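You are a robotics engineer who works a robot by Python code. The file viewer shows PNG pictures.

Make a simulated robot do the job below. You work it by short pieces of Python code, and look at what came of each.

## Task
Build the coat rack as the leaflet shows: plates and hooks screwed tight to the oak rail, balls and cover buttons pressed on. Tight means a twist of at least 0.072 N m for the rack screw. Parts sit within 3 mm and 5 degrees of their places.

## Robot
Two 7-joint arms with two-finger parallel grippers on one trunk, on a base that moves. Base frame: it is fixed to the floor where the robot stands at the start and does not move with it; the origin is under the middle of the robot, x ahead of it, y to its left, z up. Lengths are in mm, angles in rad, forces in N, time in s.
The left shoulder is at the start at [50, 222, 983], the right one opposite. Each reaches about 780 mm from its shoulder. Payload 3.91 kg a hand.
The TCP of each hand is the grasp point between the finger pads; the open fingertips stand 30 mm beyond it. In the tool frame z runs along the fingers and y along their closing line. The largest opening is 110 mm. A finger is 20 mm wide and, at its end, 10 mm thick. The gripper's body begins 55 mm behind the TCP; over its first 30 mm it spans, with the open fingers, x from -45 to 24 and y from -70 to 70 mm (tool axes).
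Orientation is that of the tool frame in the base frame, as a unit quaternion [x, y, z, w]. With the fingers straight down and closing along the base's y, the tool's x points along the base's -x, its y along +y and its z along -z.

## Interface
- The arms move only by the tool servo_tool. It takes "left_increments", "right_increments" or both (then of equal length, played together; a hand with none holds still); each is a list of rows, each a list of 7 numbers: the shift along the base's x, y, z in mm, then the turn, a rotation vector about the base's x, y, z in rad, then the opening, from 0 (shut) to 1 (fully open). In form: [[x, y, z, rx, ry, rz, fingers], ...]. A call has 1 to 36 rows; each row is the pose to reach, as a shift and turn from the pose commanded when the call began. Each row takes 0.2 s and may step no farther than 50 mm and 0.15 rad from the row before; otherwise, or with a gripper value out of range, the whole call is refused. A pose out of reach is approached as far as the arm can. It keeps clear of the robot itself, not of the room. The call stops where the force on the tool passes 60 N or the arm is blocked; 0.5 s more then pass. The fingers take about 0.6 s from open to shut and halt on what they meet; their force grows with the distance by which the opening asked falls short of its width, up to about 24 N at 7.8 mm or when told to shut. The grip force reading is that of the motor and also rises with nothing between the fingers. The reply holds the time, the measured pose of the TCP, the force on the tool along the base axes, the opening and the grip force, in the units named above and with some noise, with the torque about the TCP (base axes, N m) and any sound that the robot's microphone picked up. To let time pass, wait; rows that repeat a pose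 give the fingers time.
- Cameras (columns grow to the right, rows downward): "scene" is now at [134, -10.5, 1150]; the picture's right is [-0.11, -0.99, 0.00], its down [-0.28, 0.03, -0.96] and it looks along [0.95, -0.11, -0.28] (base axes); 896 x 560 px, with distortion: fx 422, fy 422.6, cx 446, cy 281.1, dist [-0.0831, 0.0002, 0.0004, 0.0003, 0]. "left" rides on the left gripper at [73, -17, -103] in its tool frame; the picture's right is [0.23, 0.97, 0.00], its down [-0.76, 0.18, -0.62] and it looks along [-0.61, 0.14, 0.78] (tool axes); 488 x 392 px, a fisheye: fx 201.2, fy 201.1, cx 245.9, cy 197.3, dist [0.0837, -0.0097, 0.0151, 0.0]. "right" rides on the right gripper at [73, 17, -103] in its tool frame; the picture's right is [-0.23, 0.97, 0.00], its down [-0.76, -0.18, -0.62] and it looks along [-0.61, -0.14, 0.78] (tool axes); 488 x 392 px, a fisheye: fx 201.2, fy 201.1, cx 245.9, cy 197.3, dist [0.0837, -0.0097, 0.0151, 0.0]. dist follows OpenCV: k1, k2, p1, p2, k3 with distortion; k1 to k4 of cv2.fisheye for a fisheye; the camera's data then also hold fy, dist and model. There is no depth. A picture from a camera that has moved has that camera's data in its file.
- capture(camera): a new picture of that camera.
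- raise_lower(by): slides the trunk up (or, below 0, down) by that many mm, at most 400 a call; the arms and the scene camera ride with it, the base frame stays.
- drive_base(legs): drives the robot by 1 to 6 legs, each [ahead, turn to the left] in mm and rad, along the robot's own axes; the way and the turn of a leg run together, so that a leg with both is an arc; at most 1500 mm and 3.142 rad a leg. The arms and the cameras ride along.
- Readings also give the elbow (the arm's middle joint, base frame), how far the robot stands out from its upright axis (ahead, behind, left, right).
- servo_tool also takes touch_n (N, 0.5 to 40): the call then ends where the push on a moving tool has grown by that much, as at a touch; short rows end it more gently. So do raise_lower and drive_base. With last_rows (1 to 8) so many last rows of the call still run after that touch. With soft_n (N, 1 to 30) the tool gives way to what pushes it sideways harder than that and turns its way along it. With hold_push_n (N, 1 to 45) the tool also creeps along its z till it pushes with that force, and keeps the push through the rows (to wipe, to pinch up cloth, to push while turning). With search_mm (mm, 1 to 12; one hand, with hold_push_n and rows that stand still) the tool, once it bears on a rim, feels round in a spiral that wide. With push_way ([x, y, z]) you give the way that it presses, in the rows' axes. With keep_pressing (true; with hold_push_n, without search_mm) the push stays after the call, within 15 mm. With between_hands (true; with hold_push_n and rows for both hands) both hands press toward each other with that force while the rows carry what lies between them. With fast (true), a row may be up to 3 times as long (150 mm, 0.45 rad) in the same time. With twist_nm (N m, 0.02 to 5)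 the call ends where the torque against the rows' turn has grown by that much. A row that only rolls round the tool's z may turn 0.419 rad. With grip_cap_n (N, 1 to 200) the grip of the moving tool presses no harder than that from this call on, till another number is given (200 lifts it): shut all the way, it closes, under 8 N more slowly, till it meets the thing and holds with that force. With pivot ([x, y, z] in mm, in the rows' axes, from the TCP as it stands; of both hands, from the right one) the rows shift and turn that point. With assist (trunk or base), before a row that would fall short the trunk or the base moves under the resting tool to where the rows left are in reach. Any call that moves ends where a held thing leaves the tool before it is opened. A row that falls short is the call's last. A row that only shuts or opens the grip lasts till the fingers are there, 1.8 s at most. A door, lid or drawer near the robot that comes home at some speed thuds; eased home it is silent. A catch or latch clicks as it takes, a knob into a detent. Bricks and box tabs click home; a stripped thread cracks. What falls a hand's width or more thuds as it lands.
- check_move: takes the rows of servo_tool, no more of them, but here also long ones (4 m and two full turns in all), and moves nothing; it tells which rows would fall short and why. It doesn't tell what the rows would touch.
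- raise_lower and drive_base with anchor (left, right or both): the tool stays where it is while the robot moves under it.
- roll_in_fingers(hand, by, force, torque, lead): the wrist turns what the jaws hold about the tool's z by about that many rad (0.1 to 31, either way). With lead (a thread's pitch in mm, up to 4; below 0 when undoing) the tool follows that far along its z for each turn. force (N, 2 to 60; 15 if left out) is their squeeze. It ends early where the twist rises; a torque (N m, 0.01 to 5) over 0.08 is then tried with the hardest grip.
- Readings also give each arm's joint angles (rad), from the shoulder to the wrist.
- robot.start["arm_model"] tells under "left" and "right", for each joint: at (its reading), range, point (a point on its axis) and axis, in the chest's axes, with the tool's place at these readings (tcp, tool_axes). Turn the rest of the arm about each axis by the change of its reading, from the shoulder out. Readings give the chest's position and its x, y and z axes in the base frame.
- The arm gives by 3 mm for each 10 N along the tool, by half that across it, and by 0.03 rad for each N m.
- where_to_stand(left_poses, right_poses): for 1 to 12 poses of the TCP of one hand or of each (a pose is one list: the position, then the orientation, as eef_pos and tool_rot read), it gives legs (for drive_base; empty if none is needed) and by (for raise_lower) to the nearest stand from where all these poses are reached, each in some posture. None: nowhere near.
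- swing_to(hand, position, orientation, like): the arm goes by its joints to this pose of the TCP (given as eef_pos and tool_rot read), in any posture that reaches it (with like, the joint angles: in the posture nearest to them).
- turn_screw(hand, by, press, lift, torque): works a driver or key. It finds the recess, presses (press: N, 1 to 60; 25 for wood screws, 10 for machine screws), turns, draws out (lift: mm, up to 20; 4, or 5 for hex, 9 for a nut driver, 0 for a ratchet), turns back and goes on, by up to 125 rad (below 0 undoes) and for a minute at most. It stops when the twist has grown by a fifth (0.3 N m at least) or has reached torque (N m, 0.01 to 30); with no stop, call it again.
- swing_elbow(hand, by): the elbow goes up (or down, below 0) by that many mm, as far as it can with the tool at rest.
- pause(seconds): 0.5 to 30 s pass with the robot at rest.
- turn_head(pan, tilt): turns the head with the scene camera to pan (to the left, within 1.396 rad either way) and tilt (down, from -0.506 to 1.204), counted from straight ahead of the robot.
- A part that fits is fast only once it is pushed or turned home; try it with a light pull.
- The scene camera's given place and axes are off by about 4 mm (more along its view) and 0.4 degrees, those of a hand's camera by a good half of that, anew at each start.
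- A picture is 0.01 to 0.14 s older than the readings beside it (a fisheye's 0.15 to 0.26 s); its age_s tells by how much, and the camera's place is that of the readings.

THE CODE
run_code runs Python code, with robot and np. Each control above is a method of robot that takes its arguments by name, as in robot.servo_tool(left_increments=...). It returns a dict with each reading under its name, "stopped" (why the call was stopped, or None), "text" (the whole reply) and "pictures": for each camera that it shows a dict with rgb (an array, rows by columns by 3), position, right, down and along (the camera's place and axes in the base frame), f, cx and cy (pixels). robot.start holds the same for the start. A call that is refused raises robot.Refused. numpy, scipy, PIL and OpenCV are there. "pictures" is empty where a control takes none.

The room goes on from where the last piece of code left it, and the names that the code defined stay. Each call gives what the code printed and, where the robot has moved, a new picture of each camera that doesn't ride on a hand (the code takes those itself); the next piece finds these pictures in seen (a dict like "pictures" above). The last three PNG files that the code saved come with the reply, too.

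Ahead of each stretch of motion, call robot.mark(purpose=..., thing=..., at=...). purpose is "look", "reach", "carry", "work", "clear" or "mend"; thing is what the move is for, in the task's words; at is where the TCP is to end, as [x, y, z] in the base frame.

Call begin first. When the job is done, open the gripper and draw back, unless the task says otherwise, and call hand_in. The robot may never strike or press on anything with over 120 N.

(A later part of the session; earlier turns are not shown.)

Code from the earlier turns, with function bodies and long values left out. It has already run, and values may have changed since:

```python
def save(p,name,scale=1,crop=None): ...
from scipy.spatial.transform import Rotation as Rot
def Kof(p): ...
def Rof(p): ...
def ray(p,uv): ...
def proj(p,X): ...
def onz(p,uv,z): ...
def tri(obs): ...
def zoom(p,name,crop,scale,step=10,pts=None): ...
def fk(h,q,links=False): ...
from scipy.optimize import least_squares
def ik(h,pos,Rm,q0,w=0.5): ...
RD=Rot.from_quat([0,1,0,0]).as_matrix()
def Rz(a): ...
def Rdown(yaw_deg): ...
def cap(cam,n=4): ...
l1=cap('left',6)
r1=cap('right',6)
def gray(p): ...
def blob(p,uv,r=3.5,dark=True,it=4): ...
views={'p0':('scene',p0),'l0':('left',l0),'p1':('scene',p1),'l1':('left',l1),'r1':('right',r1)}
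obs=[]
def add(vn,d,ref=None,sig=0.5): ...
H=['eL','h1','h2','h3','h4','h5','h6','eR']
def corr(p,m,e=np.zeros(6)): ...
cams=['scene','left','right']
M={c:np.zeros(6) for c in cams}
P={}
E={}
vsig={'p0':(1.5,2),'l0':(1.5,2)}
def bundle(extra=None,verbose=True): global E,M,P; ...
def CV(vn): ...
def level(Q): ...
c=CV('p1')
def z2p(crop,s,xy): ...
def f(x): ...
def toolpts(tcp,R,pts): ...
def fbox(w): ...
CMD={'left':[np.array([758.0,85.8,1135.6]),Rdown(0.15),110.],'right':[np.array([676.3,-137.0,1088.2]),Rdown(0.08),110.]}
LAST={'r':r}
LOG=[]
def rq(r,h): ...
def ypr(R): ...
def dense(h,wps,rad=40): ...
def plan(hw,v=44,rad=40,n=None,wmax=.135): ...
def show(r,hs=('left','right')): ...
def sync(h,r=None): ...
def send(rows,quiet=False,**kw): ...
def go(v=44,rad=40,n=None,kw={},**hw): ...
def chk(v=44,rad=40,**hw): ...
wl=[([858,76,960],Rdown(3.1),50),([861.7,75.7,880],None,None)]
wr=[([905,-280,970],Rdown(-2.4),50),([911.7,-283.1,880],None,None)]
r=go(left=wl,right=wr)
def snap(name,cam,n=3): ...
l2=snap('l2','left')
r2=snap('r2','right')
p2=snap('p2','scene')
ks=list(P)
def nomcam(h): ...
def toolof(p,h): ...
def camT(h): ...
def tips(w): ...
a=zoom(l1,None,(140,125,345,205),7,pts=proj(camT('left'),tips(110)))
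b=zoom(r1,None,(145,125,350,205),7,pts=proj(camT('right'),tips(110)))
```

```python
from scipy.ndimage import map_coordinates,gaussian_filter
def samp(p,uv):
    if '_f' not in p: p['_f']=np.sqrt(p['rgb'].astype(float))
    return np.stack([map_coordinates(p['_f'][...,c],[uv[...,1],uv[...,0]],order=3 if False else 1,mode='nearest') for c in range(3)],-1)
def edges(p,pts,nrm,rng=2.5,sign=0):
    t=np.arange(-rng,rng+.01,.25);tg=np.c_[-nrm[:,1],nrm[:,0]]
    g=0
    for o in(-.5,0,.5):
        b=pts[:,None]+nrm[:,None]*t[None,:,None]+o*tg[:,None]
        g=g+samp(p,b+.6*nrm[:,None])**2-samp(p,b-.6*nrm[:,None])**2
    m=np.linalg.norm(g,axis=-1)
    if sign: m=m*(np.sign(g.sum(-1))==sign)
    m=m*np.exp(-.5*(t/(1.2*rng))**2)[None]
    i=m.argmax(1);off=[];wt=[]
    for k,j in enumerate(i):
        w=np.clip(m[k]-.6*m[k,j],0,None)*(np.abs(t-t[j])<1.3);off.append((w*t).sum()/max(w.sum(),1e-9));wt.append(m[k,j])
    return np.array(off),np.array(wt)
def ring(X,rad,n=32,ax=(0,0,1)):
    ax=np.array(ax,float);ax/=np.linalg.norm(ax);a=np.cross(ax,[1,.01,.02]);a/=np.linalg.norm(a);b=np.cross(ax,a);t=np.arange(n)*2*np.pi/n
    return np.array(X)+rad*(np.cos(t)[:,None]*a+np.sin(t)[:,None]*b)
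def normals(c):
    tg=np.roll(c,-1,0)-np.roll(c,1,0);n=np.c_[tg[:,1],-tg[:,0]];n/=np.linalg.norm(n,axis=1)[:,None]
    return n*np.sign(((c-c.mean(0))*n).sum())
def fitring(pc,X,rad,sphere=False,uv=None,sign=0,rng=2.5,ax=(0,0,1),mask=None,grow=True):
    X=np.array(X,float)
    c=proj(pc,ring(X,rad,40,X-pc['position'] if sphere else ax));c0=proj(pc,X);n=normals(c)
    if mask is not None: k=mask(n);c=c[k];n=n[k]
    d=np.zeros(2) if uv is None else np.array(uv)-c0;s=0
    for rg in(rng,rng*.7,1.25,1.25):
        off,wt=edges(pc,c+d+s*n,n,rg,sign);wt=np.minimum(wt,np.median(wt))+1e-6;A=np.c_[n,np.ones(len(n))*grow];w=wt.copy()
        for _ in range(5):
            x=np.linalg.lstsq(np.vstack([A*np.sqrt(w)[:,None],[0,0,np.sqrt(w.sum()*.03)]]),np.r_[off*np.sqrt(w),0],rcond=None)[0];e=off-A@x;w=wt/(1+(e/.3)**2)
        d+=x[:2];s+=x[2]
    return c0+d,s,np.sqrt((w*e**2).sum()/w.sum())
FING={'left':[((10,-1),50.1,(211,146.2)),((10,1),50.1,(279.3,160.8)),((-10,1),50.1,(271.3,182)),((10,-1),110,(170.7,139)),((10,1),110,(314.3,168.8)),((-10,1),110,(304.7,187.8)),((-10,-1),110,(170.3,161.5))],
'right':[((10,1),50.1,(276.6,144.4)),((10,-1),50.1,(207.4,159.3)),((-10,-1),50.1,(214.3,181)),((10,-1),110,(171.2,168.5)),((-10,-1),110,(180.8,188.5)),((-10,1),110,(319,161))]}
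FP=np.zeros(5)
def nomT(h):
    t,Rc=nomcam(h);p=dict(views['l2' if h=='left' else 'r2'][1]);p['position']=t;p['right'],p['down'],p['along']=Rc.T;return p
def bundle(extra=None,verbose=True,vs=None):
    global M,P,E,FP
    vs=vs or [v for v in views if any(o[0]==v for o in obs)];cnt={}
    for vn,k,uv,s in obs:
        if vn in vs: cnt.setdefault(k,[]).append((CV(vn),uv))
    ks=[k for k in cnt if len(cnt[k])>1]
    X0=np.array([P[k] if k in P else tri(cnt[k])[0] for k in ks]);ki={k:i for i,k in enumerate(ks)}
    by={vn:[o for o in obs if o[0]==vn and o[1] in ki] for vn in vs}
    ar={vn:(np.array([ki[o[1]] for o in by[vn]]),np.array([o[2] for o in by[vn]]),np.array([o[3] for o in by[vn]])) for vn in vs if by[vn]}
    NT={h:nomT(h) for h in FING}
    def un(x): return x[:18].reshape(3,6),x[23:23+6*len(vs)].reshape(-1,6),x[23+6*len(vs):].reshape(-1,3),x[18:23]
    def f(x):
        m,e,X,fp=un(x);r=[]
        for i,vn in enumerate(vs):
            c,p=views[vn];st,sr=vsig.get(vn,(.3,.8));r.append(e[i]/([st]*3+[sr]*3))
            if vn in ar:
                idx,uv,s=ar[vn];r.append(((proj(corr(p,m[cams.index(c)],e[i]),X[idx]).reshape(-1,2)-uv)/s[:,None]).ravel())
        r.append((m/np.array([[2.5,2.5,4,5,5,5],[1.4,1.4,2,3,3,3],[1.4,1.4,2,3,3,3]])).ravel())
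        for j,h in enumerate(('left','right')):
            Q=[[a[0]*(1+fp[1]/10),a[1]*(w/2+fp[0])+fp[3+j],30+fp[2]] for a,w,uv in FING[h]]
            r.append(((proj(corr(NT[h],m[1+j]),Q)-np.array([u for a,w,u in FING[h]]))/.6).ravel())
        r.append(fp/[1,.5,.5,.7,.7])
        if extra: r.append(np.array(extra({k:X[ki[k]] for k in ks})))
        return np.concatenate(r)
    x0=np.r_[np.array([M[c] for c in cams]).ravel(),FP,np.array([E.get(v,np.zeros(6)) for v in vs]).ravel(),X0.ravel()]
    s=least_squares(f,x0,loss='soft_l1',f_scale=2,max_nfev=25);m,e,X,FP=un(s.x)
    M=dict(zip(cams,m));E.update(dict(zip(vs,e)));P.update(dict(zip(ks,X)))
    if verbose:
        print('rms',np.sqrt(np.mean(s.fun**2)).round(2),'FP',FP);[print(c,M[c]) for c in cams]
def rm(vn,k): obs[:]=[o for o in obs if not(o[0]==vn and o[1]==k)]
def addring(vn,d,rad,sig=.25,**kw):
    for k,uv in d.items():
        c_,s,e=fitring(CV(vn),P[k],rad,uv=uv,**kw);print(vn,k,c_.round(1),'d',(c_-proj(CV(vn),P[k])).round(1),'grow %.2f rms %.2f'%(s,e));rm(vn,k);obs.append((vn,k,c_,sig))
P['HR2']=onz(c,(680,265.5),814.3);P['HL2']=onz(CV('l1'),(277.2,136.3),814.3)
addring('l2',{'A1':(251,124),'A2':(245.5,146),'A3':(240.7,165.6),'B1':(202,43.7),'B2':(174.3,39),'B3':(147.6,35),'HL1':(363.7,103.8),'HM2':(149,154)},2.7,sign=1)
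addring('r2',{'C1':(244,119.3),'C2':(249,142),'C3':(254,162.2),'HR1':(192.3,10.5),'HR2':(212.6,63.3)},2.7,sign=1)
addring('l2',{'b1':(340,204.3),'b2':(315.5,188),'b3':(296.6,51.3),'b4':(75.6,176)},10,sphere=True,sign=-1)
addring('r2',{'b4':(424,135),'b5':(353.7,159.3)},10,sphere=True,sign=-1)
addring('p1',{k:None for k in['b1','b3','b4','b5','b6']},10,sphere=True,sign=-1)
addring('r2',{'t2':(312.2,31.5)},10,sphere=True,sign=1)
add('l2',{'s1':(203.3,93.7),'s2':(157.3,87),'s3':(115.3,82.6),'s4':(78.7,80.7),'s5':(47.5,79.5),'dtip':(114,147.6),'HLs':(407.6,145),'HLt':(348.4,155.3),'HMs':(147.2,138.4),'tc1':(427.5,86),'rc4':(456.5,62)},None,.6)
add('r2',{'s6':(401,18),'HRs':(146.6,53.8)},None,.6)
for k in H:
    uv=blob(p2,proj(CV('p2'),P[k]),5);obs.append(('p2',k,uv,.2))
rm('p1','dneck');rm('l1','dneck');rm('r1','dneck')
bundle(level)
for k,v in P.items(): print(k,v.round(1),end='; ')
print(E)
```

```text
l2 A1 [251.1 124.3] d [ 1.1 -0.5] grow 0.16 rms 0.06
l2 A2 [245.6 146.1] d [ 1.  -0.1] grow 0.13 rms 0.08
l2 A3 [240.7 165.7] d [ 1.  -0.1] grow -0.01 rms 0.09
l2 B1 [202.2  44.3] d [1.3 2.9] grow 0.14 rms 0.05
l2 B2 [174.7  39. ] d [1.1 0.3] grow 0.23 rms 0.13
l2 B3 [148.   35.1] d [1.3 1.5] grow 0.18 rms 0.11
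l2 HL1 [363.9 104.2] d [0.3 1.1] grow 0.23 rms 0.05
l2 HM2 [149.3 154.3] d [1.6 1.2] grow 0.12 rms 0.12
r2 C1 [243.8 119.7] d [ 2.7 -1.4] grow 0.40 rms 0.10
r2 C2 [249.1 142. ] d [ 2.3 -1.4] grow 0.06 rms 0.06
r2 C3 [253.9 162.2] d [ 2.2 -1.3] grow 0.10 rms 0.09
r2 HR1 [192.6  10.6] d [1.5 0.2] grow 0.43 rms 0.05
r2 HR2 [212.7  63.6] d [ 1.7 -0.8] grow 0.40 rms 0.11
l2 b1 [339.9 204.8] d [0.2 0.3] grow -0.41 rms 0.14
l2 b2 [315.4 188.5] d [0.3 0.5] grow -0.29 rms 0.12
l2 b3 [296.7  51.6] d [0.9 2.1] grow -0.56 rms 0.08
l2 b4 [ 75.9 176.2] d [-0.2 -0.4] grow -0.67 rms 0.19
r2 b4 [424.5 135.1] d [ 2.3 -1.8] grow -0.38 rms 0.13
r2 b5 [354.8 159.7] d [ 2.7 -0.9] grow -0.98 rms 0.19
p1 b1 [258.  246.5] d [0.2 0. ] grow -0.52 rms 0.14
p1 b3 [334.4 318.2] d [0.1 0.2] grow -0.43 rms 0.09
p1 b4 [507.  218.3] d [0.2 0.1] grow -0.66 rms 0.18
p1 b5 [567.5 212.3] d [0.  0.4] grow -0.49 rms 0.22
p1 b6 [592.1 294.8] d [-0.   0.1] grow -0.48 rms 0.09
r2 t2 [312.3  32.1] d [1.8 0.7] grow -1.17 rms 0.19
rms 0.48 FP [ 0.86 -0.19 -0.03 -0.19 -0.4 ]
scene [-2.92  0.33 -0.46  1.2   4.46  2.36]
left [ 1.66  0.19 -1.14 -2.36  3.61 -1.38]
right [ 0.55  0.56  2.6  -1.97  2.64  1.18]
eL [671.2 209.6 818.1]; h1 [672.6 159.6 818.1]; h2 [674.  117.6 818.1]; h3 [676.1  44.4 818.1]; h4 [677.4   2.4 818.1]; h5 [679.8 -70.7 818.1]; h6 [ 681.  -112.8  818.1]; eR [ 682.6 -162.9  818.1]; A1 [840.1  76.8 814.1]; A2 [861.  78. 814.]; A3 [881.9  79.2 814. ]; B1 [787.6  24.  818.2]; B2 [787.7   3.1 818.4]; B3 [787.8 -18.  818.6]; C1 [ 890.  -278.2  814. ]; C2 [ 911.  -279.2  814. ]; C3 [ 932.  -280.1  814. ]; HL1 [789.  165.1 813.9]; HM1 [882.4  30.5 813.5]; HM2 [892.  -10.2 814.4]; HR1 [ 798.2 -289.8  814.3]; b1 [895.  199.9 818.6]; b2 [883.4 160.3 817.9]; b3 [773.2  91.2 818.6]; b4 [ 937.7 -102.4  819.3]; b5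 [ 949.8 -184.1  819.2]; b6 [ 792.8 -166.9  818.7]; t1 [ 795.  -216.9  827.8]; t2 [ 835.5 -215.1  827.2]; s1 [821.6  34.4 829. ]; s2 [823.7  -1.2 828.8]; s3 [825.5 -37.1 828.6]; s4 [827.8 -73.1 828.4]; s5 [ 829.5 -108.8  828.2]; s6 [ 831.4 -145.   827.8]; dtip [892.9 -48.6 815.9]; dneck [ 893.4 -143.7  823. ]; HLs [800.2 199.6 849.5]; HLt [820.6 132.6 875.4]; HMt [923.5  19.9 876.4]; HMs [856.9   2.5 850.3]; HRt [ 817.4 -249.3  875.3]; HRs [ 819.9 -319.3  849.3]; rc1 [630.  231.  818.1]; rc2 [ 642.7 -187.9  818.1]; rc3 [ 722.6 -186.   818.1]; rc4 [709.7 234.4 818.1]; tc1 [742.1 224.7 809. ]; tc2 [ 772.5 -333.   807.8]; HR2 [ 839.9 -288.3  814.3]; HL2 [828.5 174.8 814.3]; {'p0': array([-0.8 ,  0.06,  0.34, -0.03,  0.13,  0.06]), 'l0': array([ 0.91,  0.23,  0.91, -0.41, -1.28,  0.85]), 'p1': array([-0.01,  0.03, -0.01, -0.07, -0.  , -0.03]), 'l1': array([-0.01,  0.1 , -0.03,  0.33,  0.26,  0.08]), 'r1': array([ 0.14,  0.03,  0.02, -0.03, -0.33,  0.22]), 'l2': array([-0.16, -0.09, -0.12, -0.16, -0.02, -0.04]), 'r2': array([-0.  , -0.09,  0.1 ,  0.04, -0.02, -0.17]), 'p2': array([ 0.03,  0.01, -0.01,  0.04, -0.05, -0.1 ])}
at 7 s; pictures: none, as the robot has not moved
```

```python
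def here(h,set_=True):
    p=robot.capture(camera=h)['pictures'][h];t,R_=toolof(p,h)
    if set_: CMD[h][0]=t;CMD[h][1]=R_
    return t,R_
def lin(h,d,step,w=None,tail=0):
    d=np.array(d,float);n=max(1,int(np.ceil(np.linalg.norm(d)/step)));w=(CMD[h][2] if w is None else w)/110
    return np.array([np.r_[d*i/n,0,0,0,w] for i in list(range(1,n+1))+[n]*tail])
def grip(h,w,n=1,**kw): return send({h:np.array([[0,0,0,0,0,0,w/110]]*n)},**kw)
here('left');here('right')
robot.mark(purpose='reach',thing='plates',at=[861,78,840])
r=go(v=20,left=[([861,78,860],Rdown(3.3),46),([861,78,843],None,46)],right=[([911,-279.2,860],Rdown(-2.6),46),([911,-279.2,843],None,46)])
print(here('left',0)[0],here('right',0)[0])
r=send({'left':lin('left',[0,0,-5],.6)},touch_n=2);print(here('left',0)[0])
r=send({'right':lin('right',[0,0,-5],.6)},touch_n=2);print(here('right',0)[0])
l3=snap('l3','left');r3=snap('r3','right')
zoom(l3,'a.png',(140,80,360,240),6,pts=proj(CV('l3'),[P[k] for k in ks]))
zoom(r3,'b.png',(140,80,360,240),6,pts=proj(CV('r3'),[P[k] for k in ks]))
```

```text
t 7.8 stopped: None
  left pos [860.3, 77.6, 845.1] cmd [861.  78. 843.] ypr [ 3.44 -0.34  0.12] F [-0.6, 0.5, 0.9] T [0.03, -0.03, -0.02] w 46.4 g 0.0 q [1.93, 0.34, -1.94, 1.41, 1.94, -1.4, 1.04]
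  right pos [910.5, -278.1, 844.0] cmd [ 911.  -279.2  843. ] ypr [-2.29  0.23  0.  ] F [0.0, -0.6, -0.7] T [-0.01, -0.02, 0.0] w 46.0 g 0.0 q [1.85, 0.69, -1.9, 1.22, -1.32, 1.52, -2.61]
  > left joints allow a turn about the tool's z of: [4.014, -2.269]
  > right joints allow a turn about the tool's z of: [5.76, -0.349]
[862.18  78.31 843.49] [ 911.78 -278.88  842.74]
t 9.9 stopped: stopped in row 8 (left hand): the force on the tool changed by as much as was asked; the commanded pose now lies on the row's line, as far along as the tool got
  left pos [860.3, 78.2, 842.0] cmd [860.3  78.2 842. ] ypr [ 3.44 -0.34  0.12] F [0.3, -0.4, 0.0] T [-0.02, -0.03, 0.0] w 46.4 g 0.1 q [1.92, 0.34, -1.94, 1.41, 1.94, -1.39, 1.04]
  > left joints allow a turn about the tool's z of: [4.014, -2.269]
  > stopped in row 8 (left hand): the force on the tool changed by as much as was asked; the commanded pose now lies on the row's line, as far along as the tool got
[861.81  76.61 843.01]
t 11.9 stopped: stopped in row 7 (right hand): the force on the tool changed by as much as was asked; the commanded pose now lies on the row's line, as far along as the tool got
  right pos [910.0, -279.0, 841.8] cmd [ 910.  -279.   841.8] ypr [-2.29  0.23  0.  ] F [-0.2, 0.1, 0.7] T [0.0, 0.02, -0.03] w 46.0 g 0.1 q [1.85, 0.69, -1.9, 1.22, -1.32, 1.51, -2.61]
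  > right joints allow a turn about the tool's z of: [5.76, -0.349]
  > stopped in row 7 (right hand): the force on the tool changed by as much as was asked; the commanded pose now lies on the row's line, as far along as the tool got
[ 911.9  -277.98  842.  ]
at 12 s; pictures: scene, a.png, b.png
```

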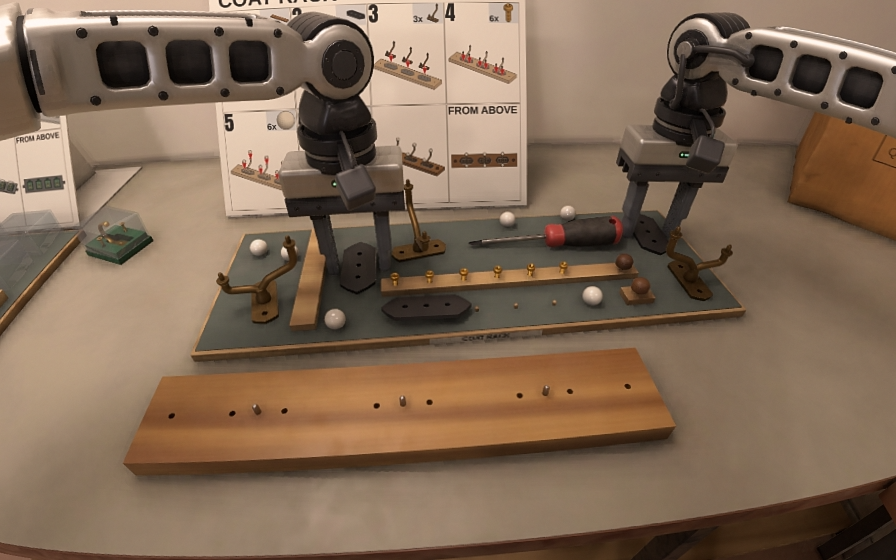

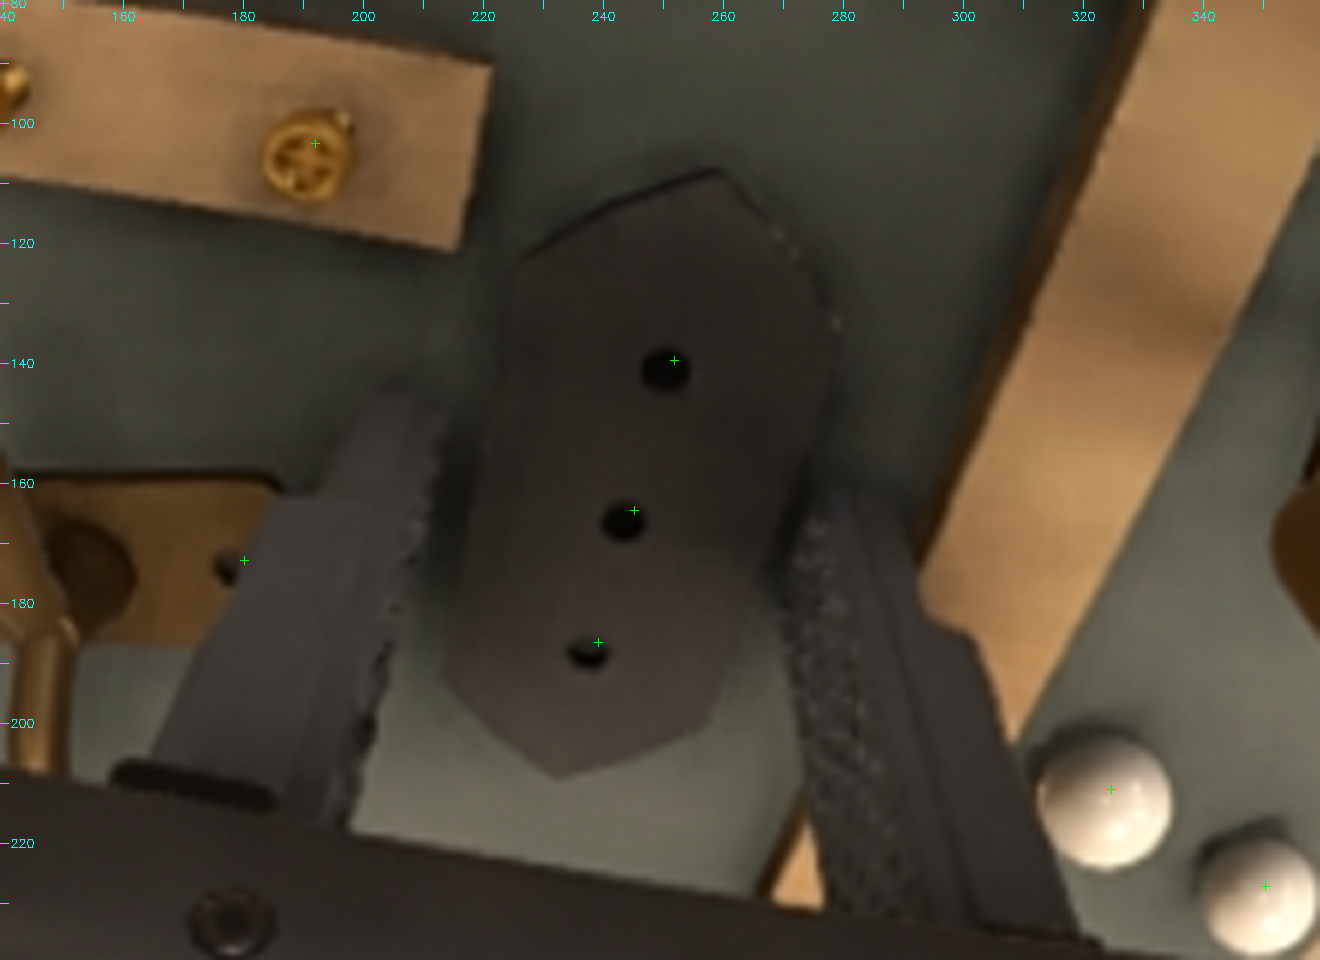

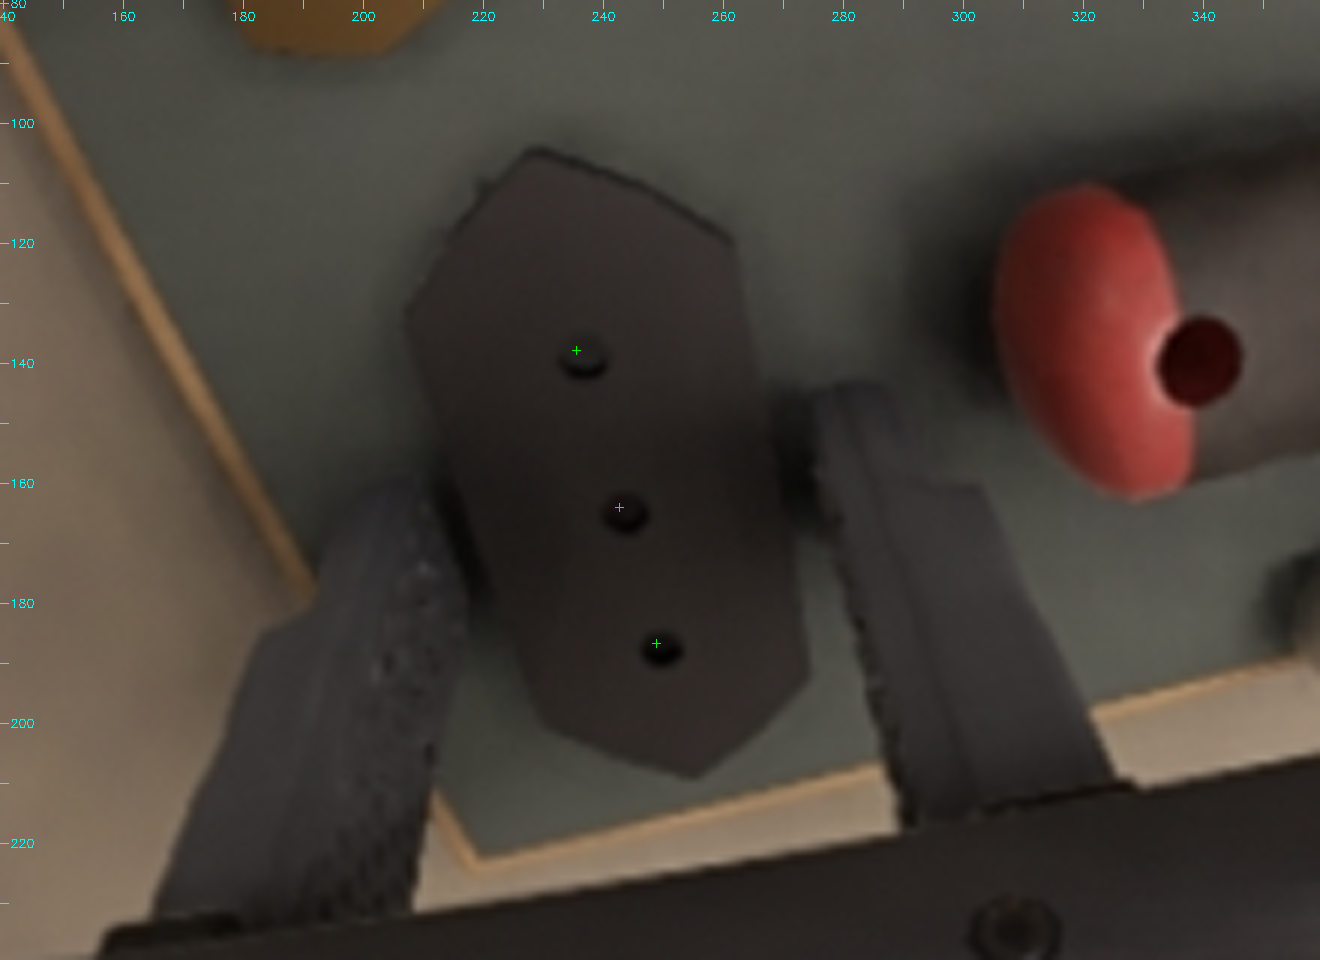

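```python
def fkw(h,r,chest=None):
    p_,R_=fk(h,r[h+'_joint angles']);C=np.array(r['chest axes']).T
    return C@p_+(np.array(r['chest position']) if chest is None else chest),C@R_
for r_,cm in LOG:
    print(r_['clock'],r_['chest position'],r_['chest axes'][0],r_['chest axes'][1],r_['robot x, y, heading'],r_['trunk travel left (down, up)'])
    for h in('left','right'):
        p_,R_=fkw(h,r_);print('   ',h,'fk',p_,'rd',r_[h+'_eef_pos'],'d',np.array(r_[h+'_eef_pos'])-p_,ypr(R_),ypr(rq(r_,h)),r_[h+'_joint angles'])
for n in('l2','l3','r2','r3'):
    h=views[n][0];print(n,toolof(views[n][1],h)[0],ypr(toolof(views[n][1],h)[1]))
print([robot.capture(camera='left')['pictures']['left']['position'] for _ in range(3)],robot.capture(camera='scene')['pictures']['scene']['position'])
print(LAST['r']['pictures'].keys())
```

```text
6.6 [362.9, -0.1, 981.9] [1.0, 0.0017, 0.0] [-0.0017, 1.0, 0.0] [361.9, -1.3, 0.002] [-225.0, 257.0]
    left fk [860.83  75.63 879.16] rd [862.7, 75.7, 879.6] d [1.87 0.07 0.44] [2.84 0.17 0.2 ] [2.98 0.12 0.23] [1.97, 0.323, -1.892, 1.361, 1.981, -1.482, 1.005]
    right fk [ 910.81 -283.08  880.15] rd [911.8, -283.8, 879.3] d [ 0.99 -0.72 -0.85] [-2.33  0.12  0.11] [-2.29  0.23  0.  ] [1.916, 0.679, -1.883, 1.176, -1.288, 1.593, -2.641]
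7.8 [365.0, 0.1, 984.5] [1.0, 0.0017, 0.0] [-0.0017, 1.0, 0.0] [361.9, -1.3, 0.002] [-225.0, 257.0]
    left fk [862.51  78.2  845.02] rd [860.3, 77.6, 845.1] d [-2.21 -0.6   0.08] [ 3.47 -0.34  0.16] [ 3.44 -0.34  0.12] [1.927, 0.335, -1.939, 1.408, 1.941, -1.395, 1.037]
    right fk [ 912.32 -277.79  844.55] rd [910.5, -278.1, 844.0] d [-1.82 -0.31 -0.55] [-2.33  0.08  0.04] [-2.29  0.23  0.  ] [1.854, 0.689, -1.897, 1.22, -1.316, 1.515, -2.611]
9.9 [365.0, 0.1, 984.5] [1.0, 0.0017, 0.0] [-0.0017, 1.0, 0.0] [361.9, -1.3, 0.002] [-226.0, 257.0]
    left fk [862.42  77.77 843.02] rd [860.3, 78.2, 842.0] d [-2.12  0.43 -1.02] [ 3.38 -0.39  0.12] [ 3.44 -0.34  0.12] [1.923, 0.335, -1.939, 1.41, 1.937, -1.391, 1.038]
    right fk [ 912.46 -277.79  845.04] rd [910.5, -278.0, 844.3] d [-1.96 -0.21 -0.74] [-2.33  0.02  0.04] [-2.29  0.23  0.  ] [1.855, 0.689, -1.897, 1.22, -1.316, 1.515, -2.611]
11.9 [365.0, 0.1, 984.5] [1.0, 0.0017, 0.0] [-0.0017, 1.0, 0.0] [361.9, -1.3, 0.002] [-226.0, 257.0]
    left fk [862.42  77.77 843.02] rd [860.3, 78.2, 842.0] d [-2.12  0.43 -1.02] [ 3.38 -0.39  0.12] [ 3.32 -0.34  0.12] [1.923, 0.335, -1.939, 1.41, 1.937, -1.391, 1.038]
    right fk [ 912.56 -277.28  843.41] rd [910.0, -279.0, 841.8] d [-2.56 -1.72 -1.61] [-2.22 -0.03  0.03] [-2.29  0.23  0.  ] [1.852, 0.689, -1.897, 1.222, -1.318, 1.511, -2.611]
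l2 [861.88  76.04 878.33] [2.96 0.25 0.11]
l3 [861.74  76.52 843.03] [ 3.33 -0.31  0.12]
r2 [ 912.   -283.42  879.18] [-2.39  0.02  0.  ]
r3 [ 911.9  -277.98  842.  ] [-2.35  0.08 -0.  ]
[array([789.3,  55.1, 945.6]), array([789.3,  55.1, 945.6]), array([789.3,  55.1, 945.6])] [ 488.8   -3.9 1110.8]
dict_keys([])
at 12 s; pictures: none, as the robot has not moved
```

```python
ZK={'k':126.7}
def chest():
    z=robot.capture(camera='scene')['pictures']['scene']['position'][2];return np.array([363.2,-.1,z-ZK['k']])
CR=Rz(.0017)
def fkp(h,r,ch):
    p_,R_=fk(h,r[h+'_joint angles']);U,_,Vt=np.linalg.svd(R_);return CR@p_+ch,CR@U@Vt
def setpose(p,h,t,R_):
    tc,Rc=nomcam(h);p['given']=p.get('given') or toolof(p,h);p['position']=t+R_@tc;p['right'],p['down'],p['along']=(R_@Rc).T;p['tool']=(t,R_)
rstart=robot.start
for n,rd,z in(('l1',rstart,1110.2),('r1',rstart,1110.2),('l2',l2['rd'],1108.8),('r2',r2['rd'],1108.8),('l3',l3['rd'],1110.8),('r3',r3['rd'],1110.8)):
    h,p_=views[n];setpose(p_,h,*fkp(h,rd,np.array([363.2,-.1,z-126.7])));print(n,p_['tool'][0],ypr(p_['tool'][1]),p_['given'][0],ypr(p_['given'][1]));vsig[n]=(.4,1.5)
def snap(name,cam,n=3):
    p=cap(cam,n);p['rd']=LAST['r'];views[name]=(cam,p)
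    if cam!='scene': setpose(p,cam,*fkp(cam,LAST['r'],chest()));vsig[name]=(.4,1.5)
    return p
def here(h,set_=True):
    t,R_=fkp(h,LAST['r'],chest())
    if set_: CMD[h][0]=t;CMD[h][1]=R_
    return t,R_
addring('l3',{k:None for k in['A1','A2','A3']},2.8,sign=1)
addring('l3',{k:None for k in['b1','b2']},9.6,sphere=True,sign=-1)
addring('r3',{k:None for k in['C1','C2','C3']},2.8,sign=1)
addring('r3',{k:None for k in['b4']},9.6,sphere=True,sign=-1)
addring('r3',{k:None for k in['HR2']},2.8,sign=1)
addring('l3',{k:None for k in['s1']},4.3,sign=-1,sig=.5)
bundle(level)
for k,v in P.items(): print(k,v.round(1),end='; ')
print(E)
```

```text
l1 [ 757.42   85.64 1136.21] [ 0.13 -0.   -0.06] [ 758.4    85.79 1135.96] [ 0.27  0.01 -0.09]
r1 [ 675.98 -136.93 1088.66] [ 0.07  0.05 -0.03] [ 677.01 -136.6  1088.35] [-0.02  0.05 -0.04]
l2 [861.13  75.63 879.36] [2.84 0.17 0.2 ] [861.88  76.04 878.33] [2.96 0.25 0.11]
r2 [ 911.11 -283.08  880.35] [-2.33  0.12  0.11] [ 912.   -283.42  879.18] [-2.39  0.02  0.  ]
l3 [860.62  77.57 842.62] [ 3.38 -0.39  0.12] [861.74  76.52 843.03] [ 3.33 -0.31  0.12]
r3 [ 910.75 -277.48  843.01] [-2.22 -0.03  0.03] [ 911.9  -277.98  842.  ] [-2.35  0.08 -0.  ]
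l3 A1 [250.4 141.4] d [0.3 0.6] grow 0.05 rms 0.09
l3 A2 [243.4 166.7] d [-0.   0.9] grow -0.06 rms 0.06
l3 A3 [237.6 188.4] d [-0.1  0.9] grow -0.13 rms 0.08
l3 b1 [349.4 229.1] d [0.3 1. ] grow 0.14 rms 0.11
l3 b2 [323.6 213.2] d [0.3 1.1] grow 0.40 rms 0.14
r3 C1 [236.8 139. ] d [1.3 0. ] grow 0.23 rms 0.09
r3 C2 [243.8 165.2] d [1.3 0.3] grow 0.13 rms 0.05
r3 C3 [249.8 187.8] d [1.3 0.6] grow -0.05 rms 0.05
r3 b4 [447.2 154.5] d [ 2.4 -0.3] grow -0.02 rms 0.20
r3 HR2 [196.2  70.4] d [ 0.8 -0.5] grow 0.44 rms 0.07
l3 s1 [190.3 106.4] d [0.5 1.4] grow -0.62 rms 0.25
rms 0.48 FP [ 0.85 -0.19 -0.05 -0.14 -0.41]
scene [-2.73  0.58 -1.    3.13  3.89  2.42]
left [ 1.71  0.03 -1.31 -3.78  3.92 -3.48]
right [ 0.49  0.38  2.81 -2.98  2.62  2.61]
eL [670.8 209.3 819. ]; h1 [672.3 159.4 819. ]; h2 [673.7 117.4 819. ]; h3 [675.9  44.4 819. ]; h4 [677.1   2.4 819. ]; h5 [679.5 -70.6 819. ]; h6 [ 680.8 -112.6  819. ]; eR [ 682.4 -162.6  819. ]; A1 [839.4  76.7 815.5]; A2 [860.4  77.9 815.5]; A3 [881.3  79.1 815.5]; B1 [787.1  24.1 819.4]; B2 [787.2   3.1 819.7]; B3 [787.4 -17.9 819.8]; C1 [ 889.4 -277.6  815.5]; C2 [ 910.3 -278.5  815.5]; C3 [ 931.3 -279.5  815.5]; HL1 [788.6 164.9 815.1]; HM1 [881.8  30.5 815. ]; HM2 [891.3 -10.1 815.9]; HR1 [ 797.7 -289.2  815.5]; b1 [894.5 199.8 820. ]; b2 [882.8 160.2 819.3]; b3 [772.8  91.1 819.8]; b4 [ 936.8 -102.1  820.9]; b5 [ 949.  -183.6  820.8]; b6 [ 792.4 -166.6  819.9]; t1 [ 794.5 -216.4  829. ]; t2 [ 834.9 -214.6  828.5]; s1 [821.5  34.6 829.9]; s2 [823.1  -1.1 830.1]; s3 [824.9 -37.  829.9]; s4 [827.2 -72.9 829.6]; s5 [ 828.9 -108.5  829.5]; s6 [ 830.8 -144.6  829.3]; dtip [892.2 -48.4 817.4]; dneck [ 893.4 -143.7  823. ]; HLs [799.6 199.4 850.7]; HLt [819.9 132.5 876.7]; HMt [922.7  20.  877.8]; HMs [856.1   2.5 851.7]; HRt [ 816.7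 -248.7  876.5]; HRs [ 819.4 -318.8  850.5]; rc1 [629.7 230.7 819. ]; rc2 [ 642.5 -187.6  819. ]; rc3 [ 722.3 -185.8  819. ]; rc4 [709.4 234.2 819. ]; tc1 [741.7 224.5 810.1]; tc2 [ 772.1 -332.3  809.1]; HR2 [ 839.4 -287.7  815.6]; HL2 [828.5 174.8 814.3]; {'p0': array([-0.44, -0.02,  0.01,  0.04,  0.25, -0.1 ]), 'l0': array([ 0.76, -0.03,  0.79, -0.45, -1.08,  0.49]), 'p1': array([-0.02,  0.03, -0.01, -0.06, -0.05, -0.01]), 'l1': array([0.11, 0.08, 0.01, 0.59, 0.17, 0.87]), 'r1': array([ 0.31,  0.18,  0.02,  0.35, -1.44,  0.51]), 'l2': array([-0.03,  0.13, -0.16, -0.13, -0.41,  0.11]), 'r2': array([ 0.21,  0.01,  0.11,  0.14, -0.57,  0.43]), 'p2': array([ 0.03,  0.01, -0.  ,  0.04, -0.06, -0.08]), 'l3': array([-0.38, -0.17, -0.01, -0.1 ,  0.55, -0.  ]), 'r3': array([-0.29, -0.32, -0.01, -0.2 ,  0.53, -1.19])}
at 12 s; pictures: none, as the robot has not moved
```

```python
robot.mark(purpose='reach',thing='plates',at=[861,78,842.5])
r=send({h:np.array([[0,0,0,0,0,0,0.]]) for h in('left','right')})
l4=snap('l4','left');r4=snap('r4','right')
def t2w(p,X): t,R_=p['tool'];return np.array(X)@R_.T+t
def w2t(p,X): t,R_=p['tool'];return (np.array(X)-t)@R_
INH={}
for h,n,kk in(('left','l4','A'),('right','r4','C')):
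    pc=CV(n);X=[]
    for k in '123':
        uv,s,e=fitring(pc,P[kk+k],2.8,sign=1);X.append(w2t(pc,onz(pc,uv,815.5)));print(uv,s,e)
    X=np.array(X);INH[h]=X;print(h,X,'span',np.linalg.norm(X[0]-X[2]),'yaw',np.degrees(np.arctan2(X[0,1]-X[2,1],X[0,0]-X[2,0])))
save(np.hstack([zoom(l4,None,(180,90,310,230),6),zoom(r4,None,(180,90,310,230),6)]),'a.png')
```

```text
t 12.5 stopped: None
  left pos [860.3, 78.4, 842.0] cmd [860.3  78.2 842. ] ypr [ 3.44 -0.34  0.24] F [0.1, 0.0, 0.9] T [0.02, 0.02, -0.01] w 37.5 g 23.9 q [1.92, 0.34, -1.94, 1.41, 1.94, -1.39, 1.04]
  right pos [910.0, -279.0, 841.8] cmd [ 910.  -279.   841.8] ypr [-2.29  0.23  0.  ] F [-0.1, 0.2, 0.1] T [0.04, -0.02, 0.0] w 37.6 g 23.9 q [1.85, 0.69, -1.9, 1.22, -1.32, 1.51, -2.61]
  > left joints allow a turn about the tool's z of: [4.014, -2.269]
  > right joints allow a turn about the tool's z of: [5.76, -0.349]
[249.38 141.22] -0.04277535897197286 0.07058572496802475
[242.63 166.44] -0.10509807410725713 0.09572873037029364
[236.81 188.26] -0.15680121167982283 0.06406171058136233
left [[ 20.87  -0.21  26.99]
 [ -0.09  -0.21  27.12]
 [-21.02  -0.26  27.24]] span 41.89793926106267 yaw 0.06820128341295917
[237.15 138.95] 0.24200113832412276 0.15518213244268836
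[244.2  165.16] 0.021528011052101528 0.09427088520296369
[250.22 187.87] -0.14384503398965626 0.07161780893639061
right [[ 20.99  -0.22  27.49]
 [ -0.07  -0.34  27.51]
 [-21.15  -0.47  27.52]] span 42.143016209370124 yaw 0.3435272740637555
at 13 s; pictures: scene, a.png
```

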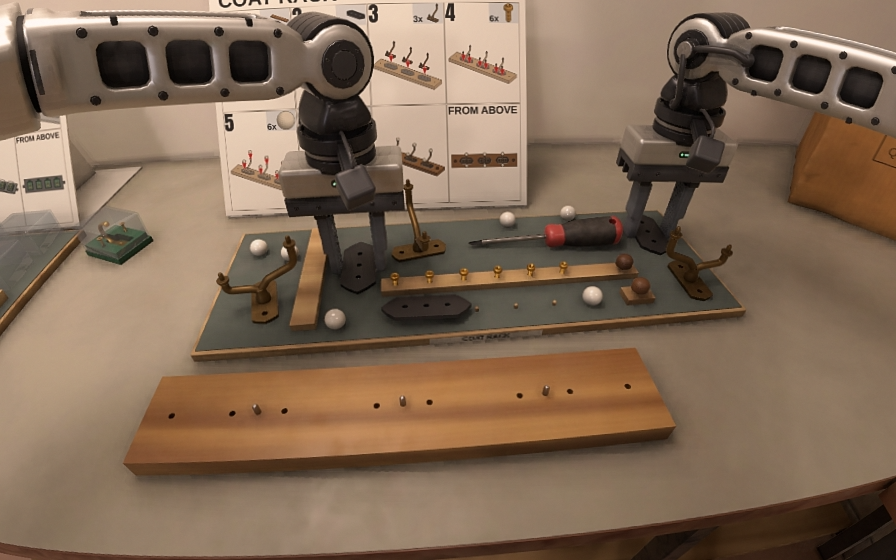

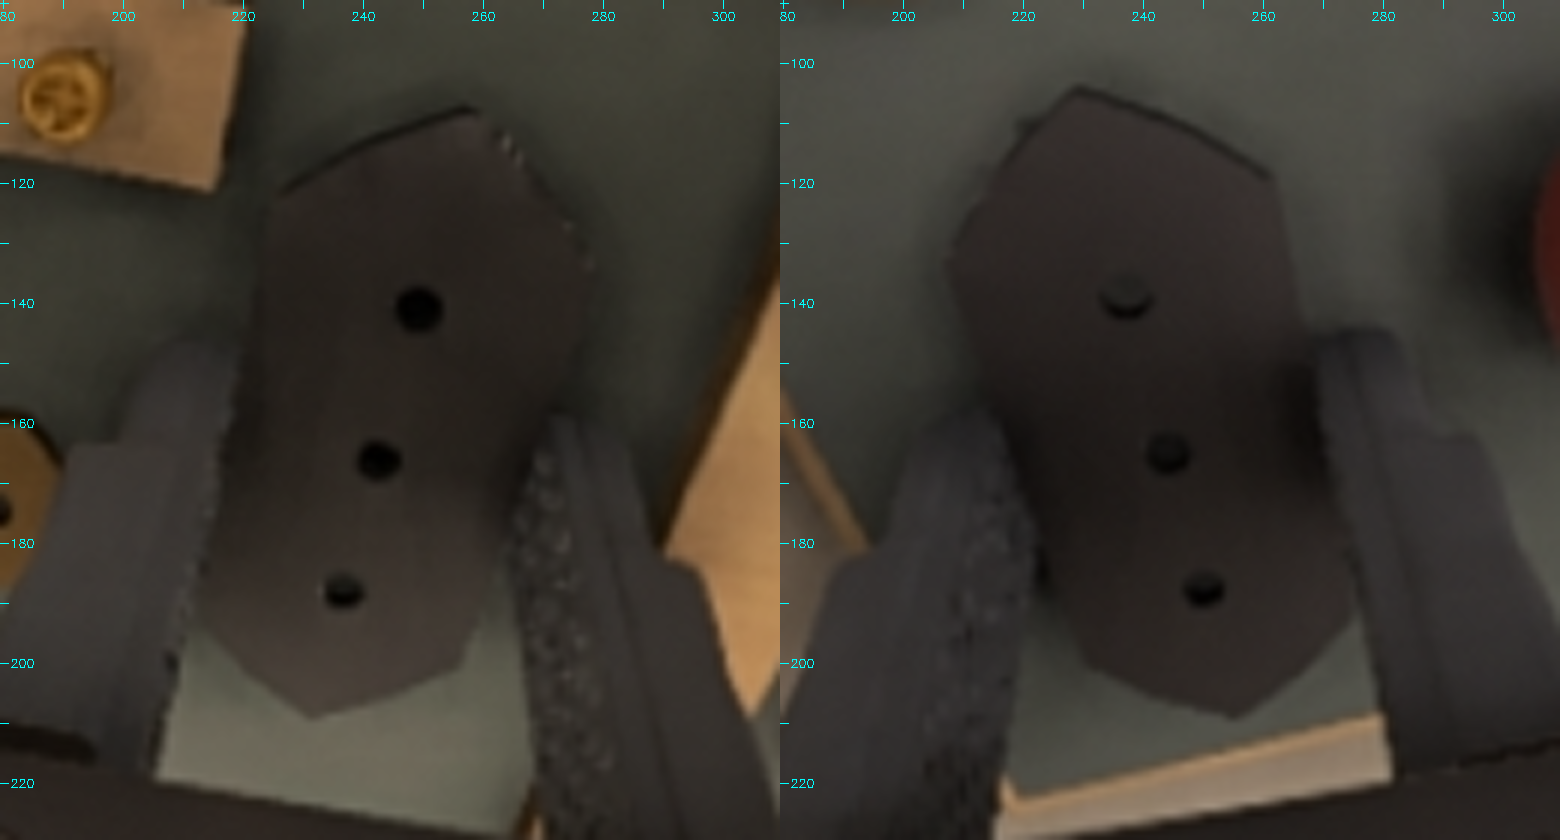

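```python
def pin(i): a,b=[('h1','h2'),('h3','h4'),('h5','h6')][i];return (P[a]+P[b])/2
def railyaw(): d=P['eL']-P['eR'];return np.degrees(np.arctan2(-d[0],d[1]))
RY=railyaw();print(RY,[pin(i) for i in range(3)])
here('left');here('right')
wl=[([860,78,940],Rdown(0),0),([680,136,940],Rdown(RY-90),0),([673.2,138.4,869],None,0)]
wr=[([910.5,-278,940],Rdown(-5),0),([686,-96,940],Rdown(RY-90),0),([680.4,-91.6,869],None,0)]
chk(left=wl,right=wr)
robot.mark(purpose='carry',thing='plates',at=[673.2,138.4,869])
r=go(v=36,rad=30,left=wl,right=wr)
l5=snap('l5','left');r5=snap('r5','right');print(l5['tool'][0],ypr(l5['tool'][1]),r5['tool'][0],ypr(r5['tool'][1]))
zoom(l5,'a.png',(90,0,400,260),5,pts=proj(CV('l5'),[P[k] for k in ks]+list(t2w(l5,INH['left']))))
zoom(r5,'b.png',(90,0,400,260),5,pts=proj(CV('r5'),[P[k] for k in ks]+list(t2w(r5,INH['right']))))
```

```text
1.7770041962130179 [array([673.03, 138.4 , 819.04]), array([676.49,  23.38, 819.03]), array([680.13, -91.61, 819.03])]
16 every row is in reach
t 16.4 stopped: None
  left pos [673.6, 137.8, 868.4] cmd [673.2 138.4 869. ] ypr [-88.06   0.41   0.07] F [0.4, 0.2, 0.1] T [0.02, -0.01, 0.06] w 37.5 g 24.0 q [1.97, 0.79, -1.7, 2.26, 1.89, -1.52, -0.1]
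  right pos [680.9, -92.4, 867.7] cmd [680.4 -91.6 869. ] ypr [-88.38  -0.16   0.16] F [0.0, -0.4, -0.9] T [0.0, 0.0, 0.01] w 37.6 g 23.9 q [2.24, 0.56, -1.98, 2.18, -1.11, 1.25, -0.17]
  > left joints allow a turn about the tool's z of: [2.967, -3.491]
  > right joints allow a turn about the tool's z of: [3.665, -2.967]
[673.14 137.86 869.07] [-88.15   0.35   0.05] [680.66 -92.6  868.82] [-88.27  -0.11   0.23]
at 16 s; pictures: scene, a.png, b.png
```

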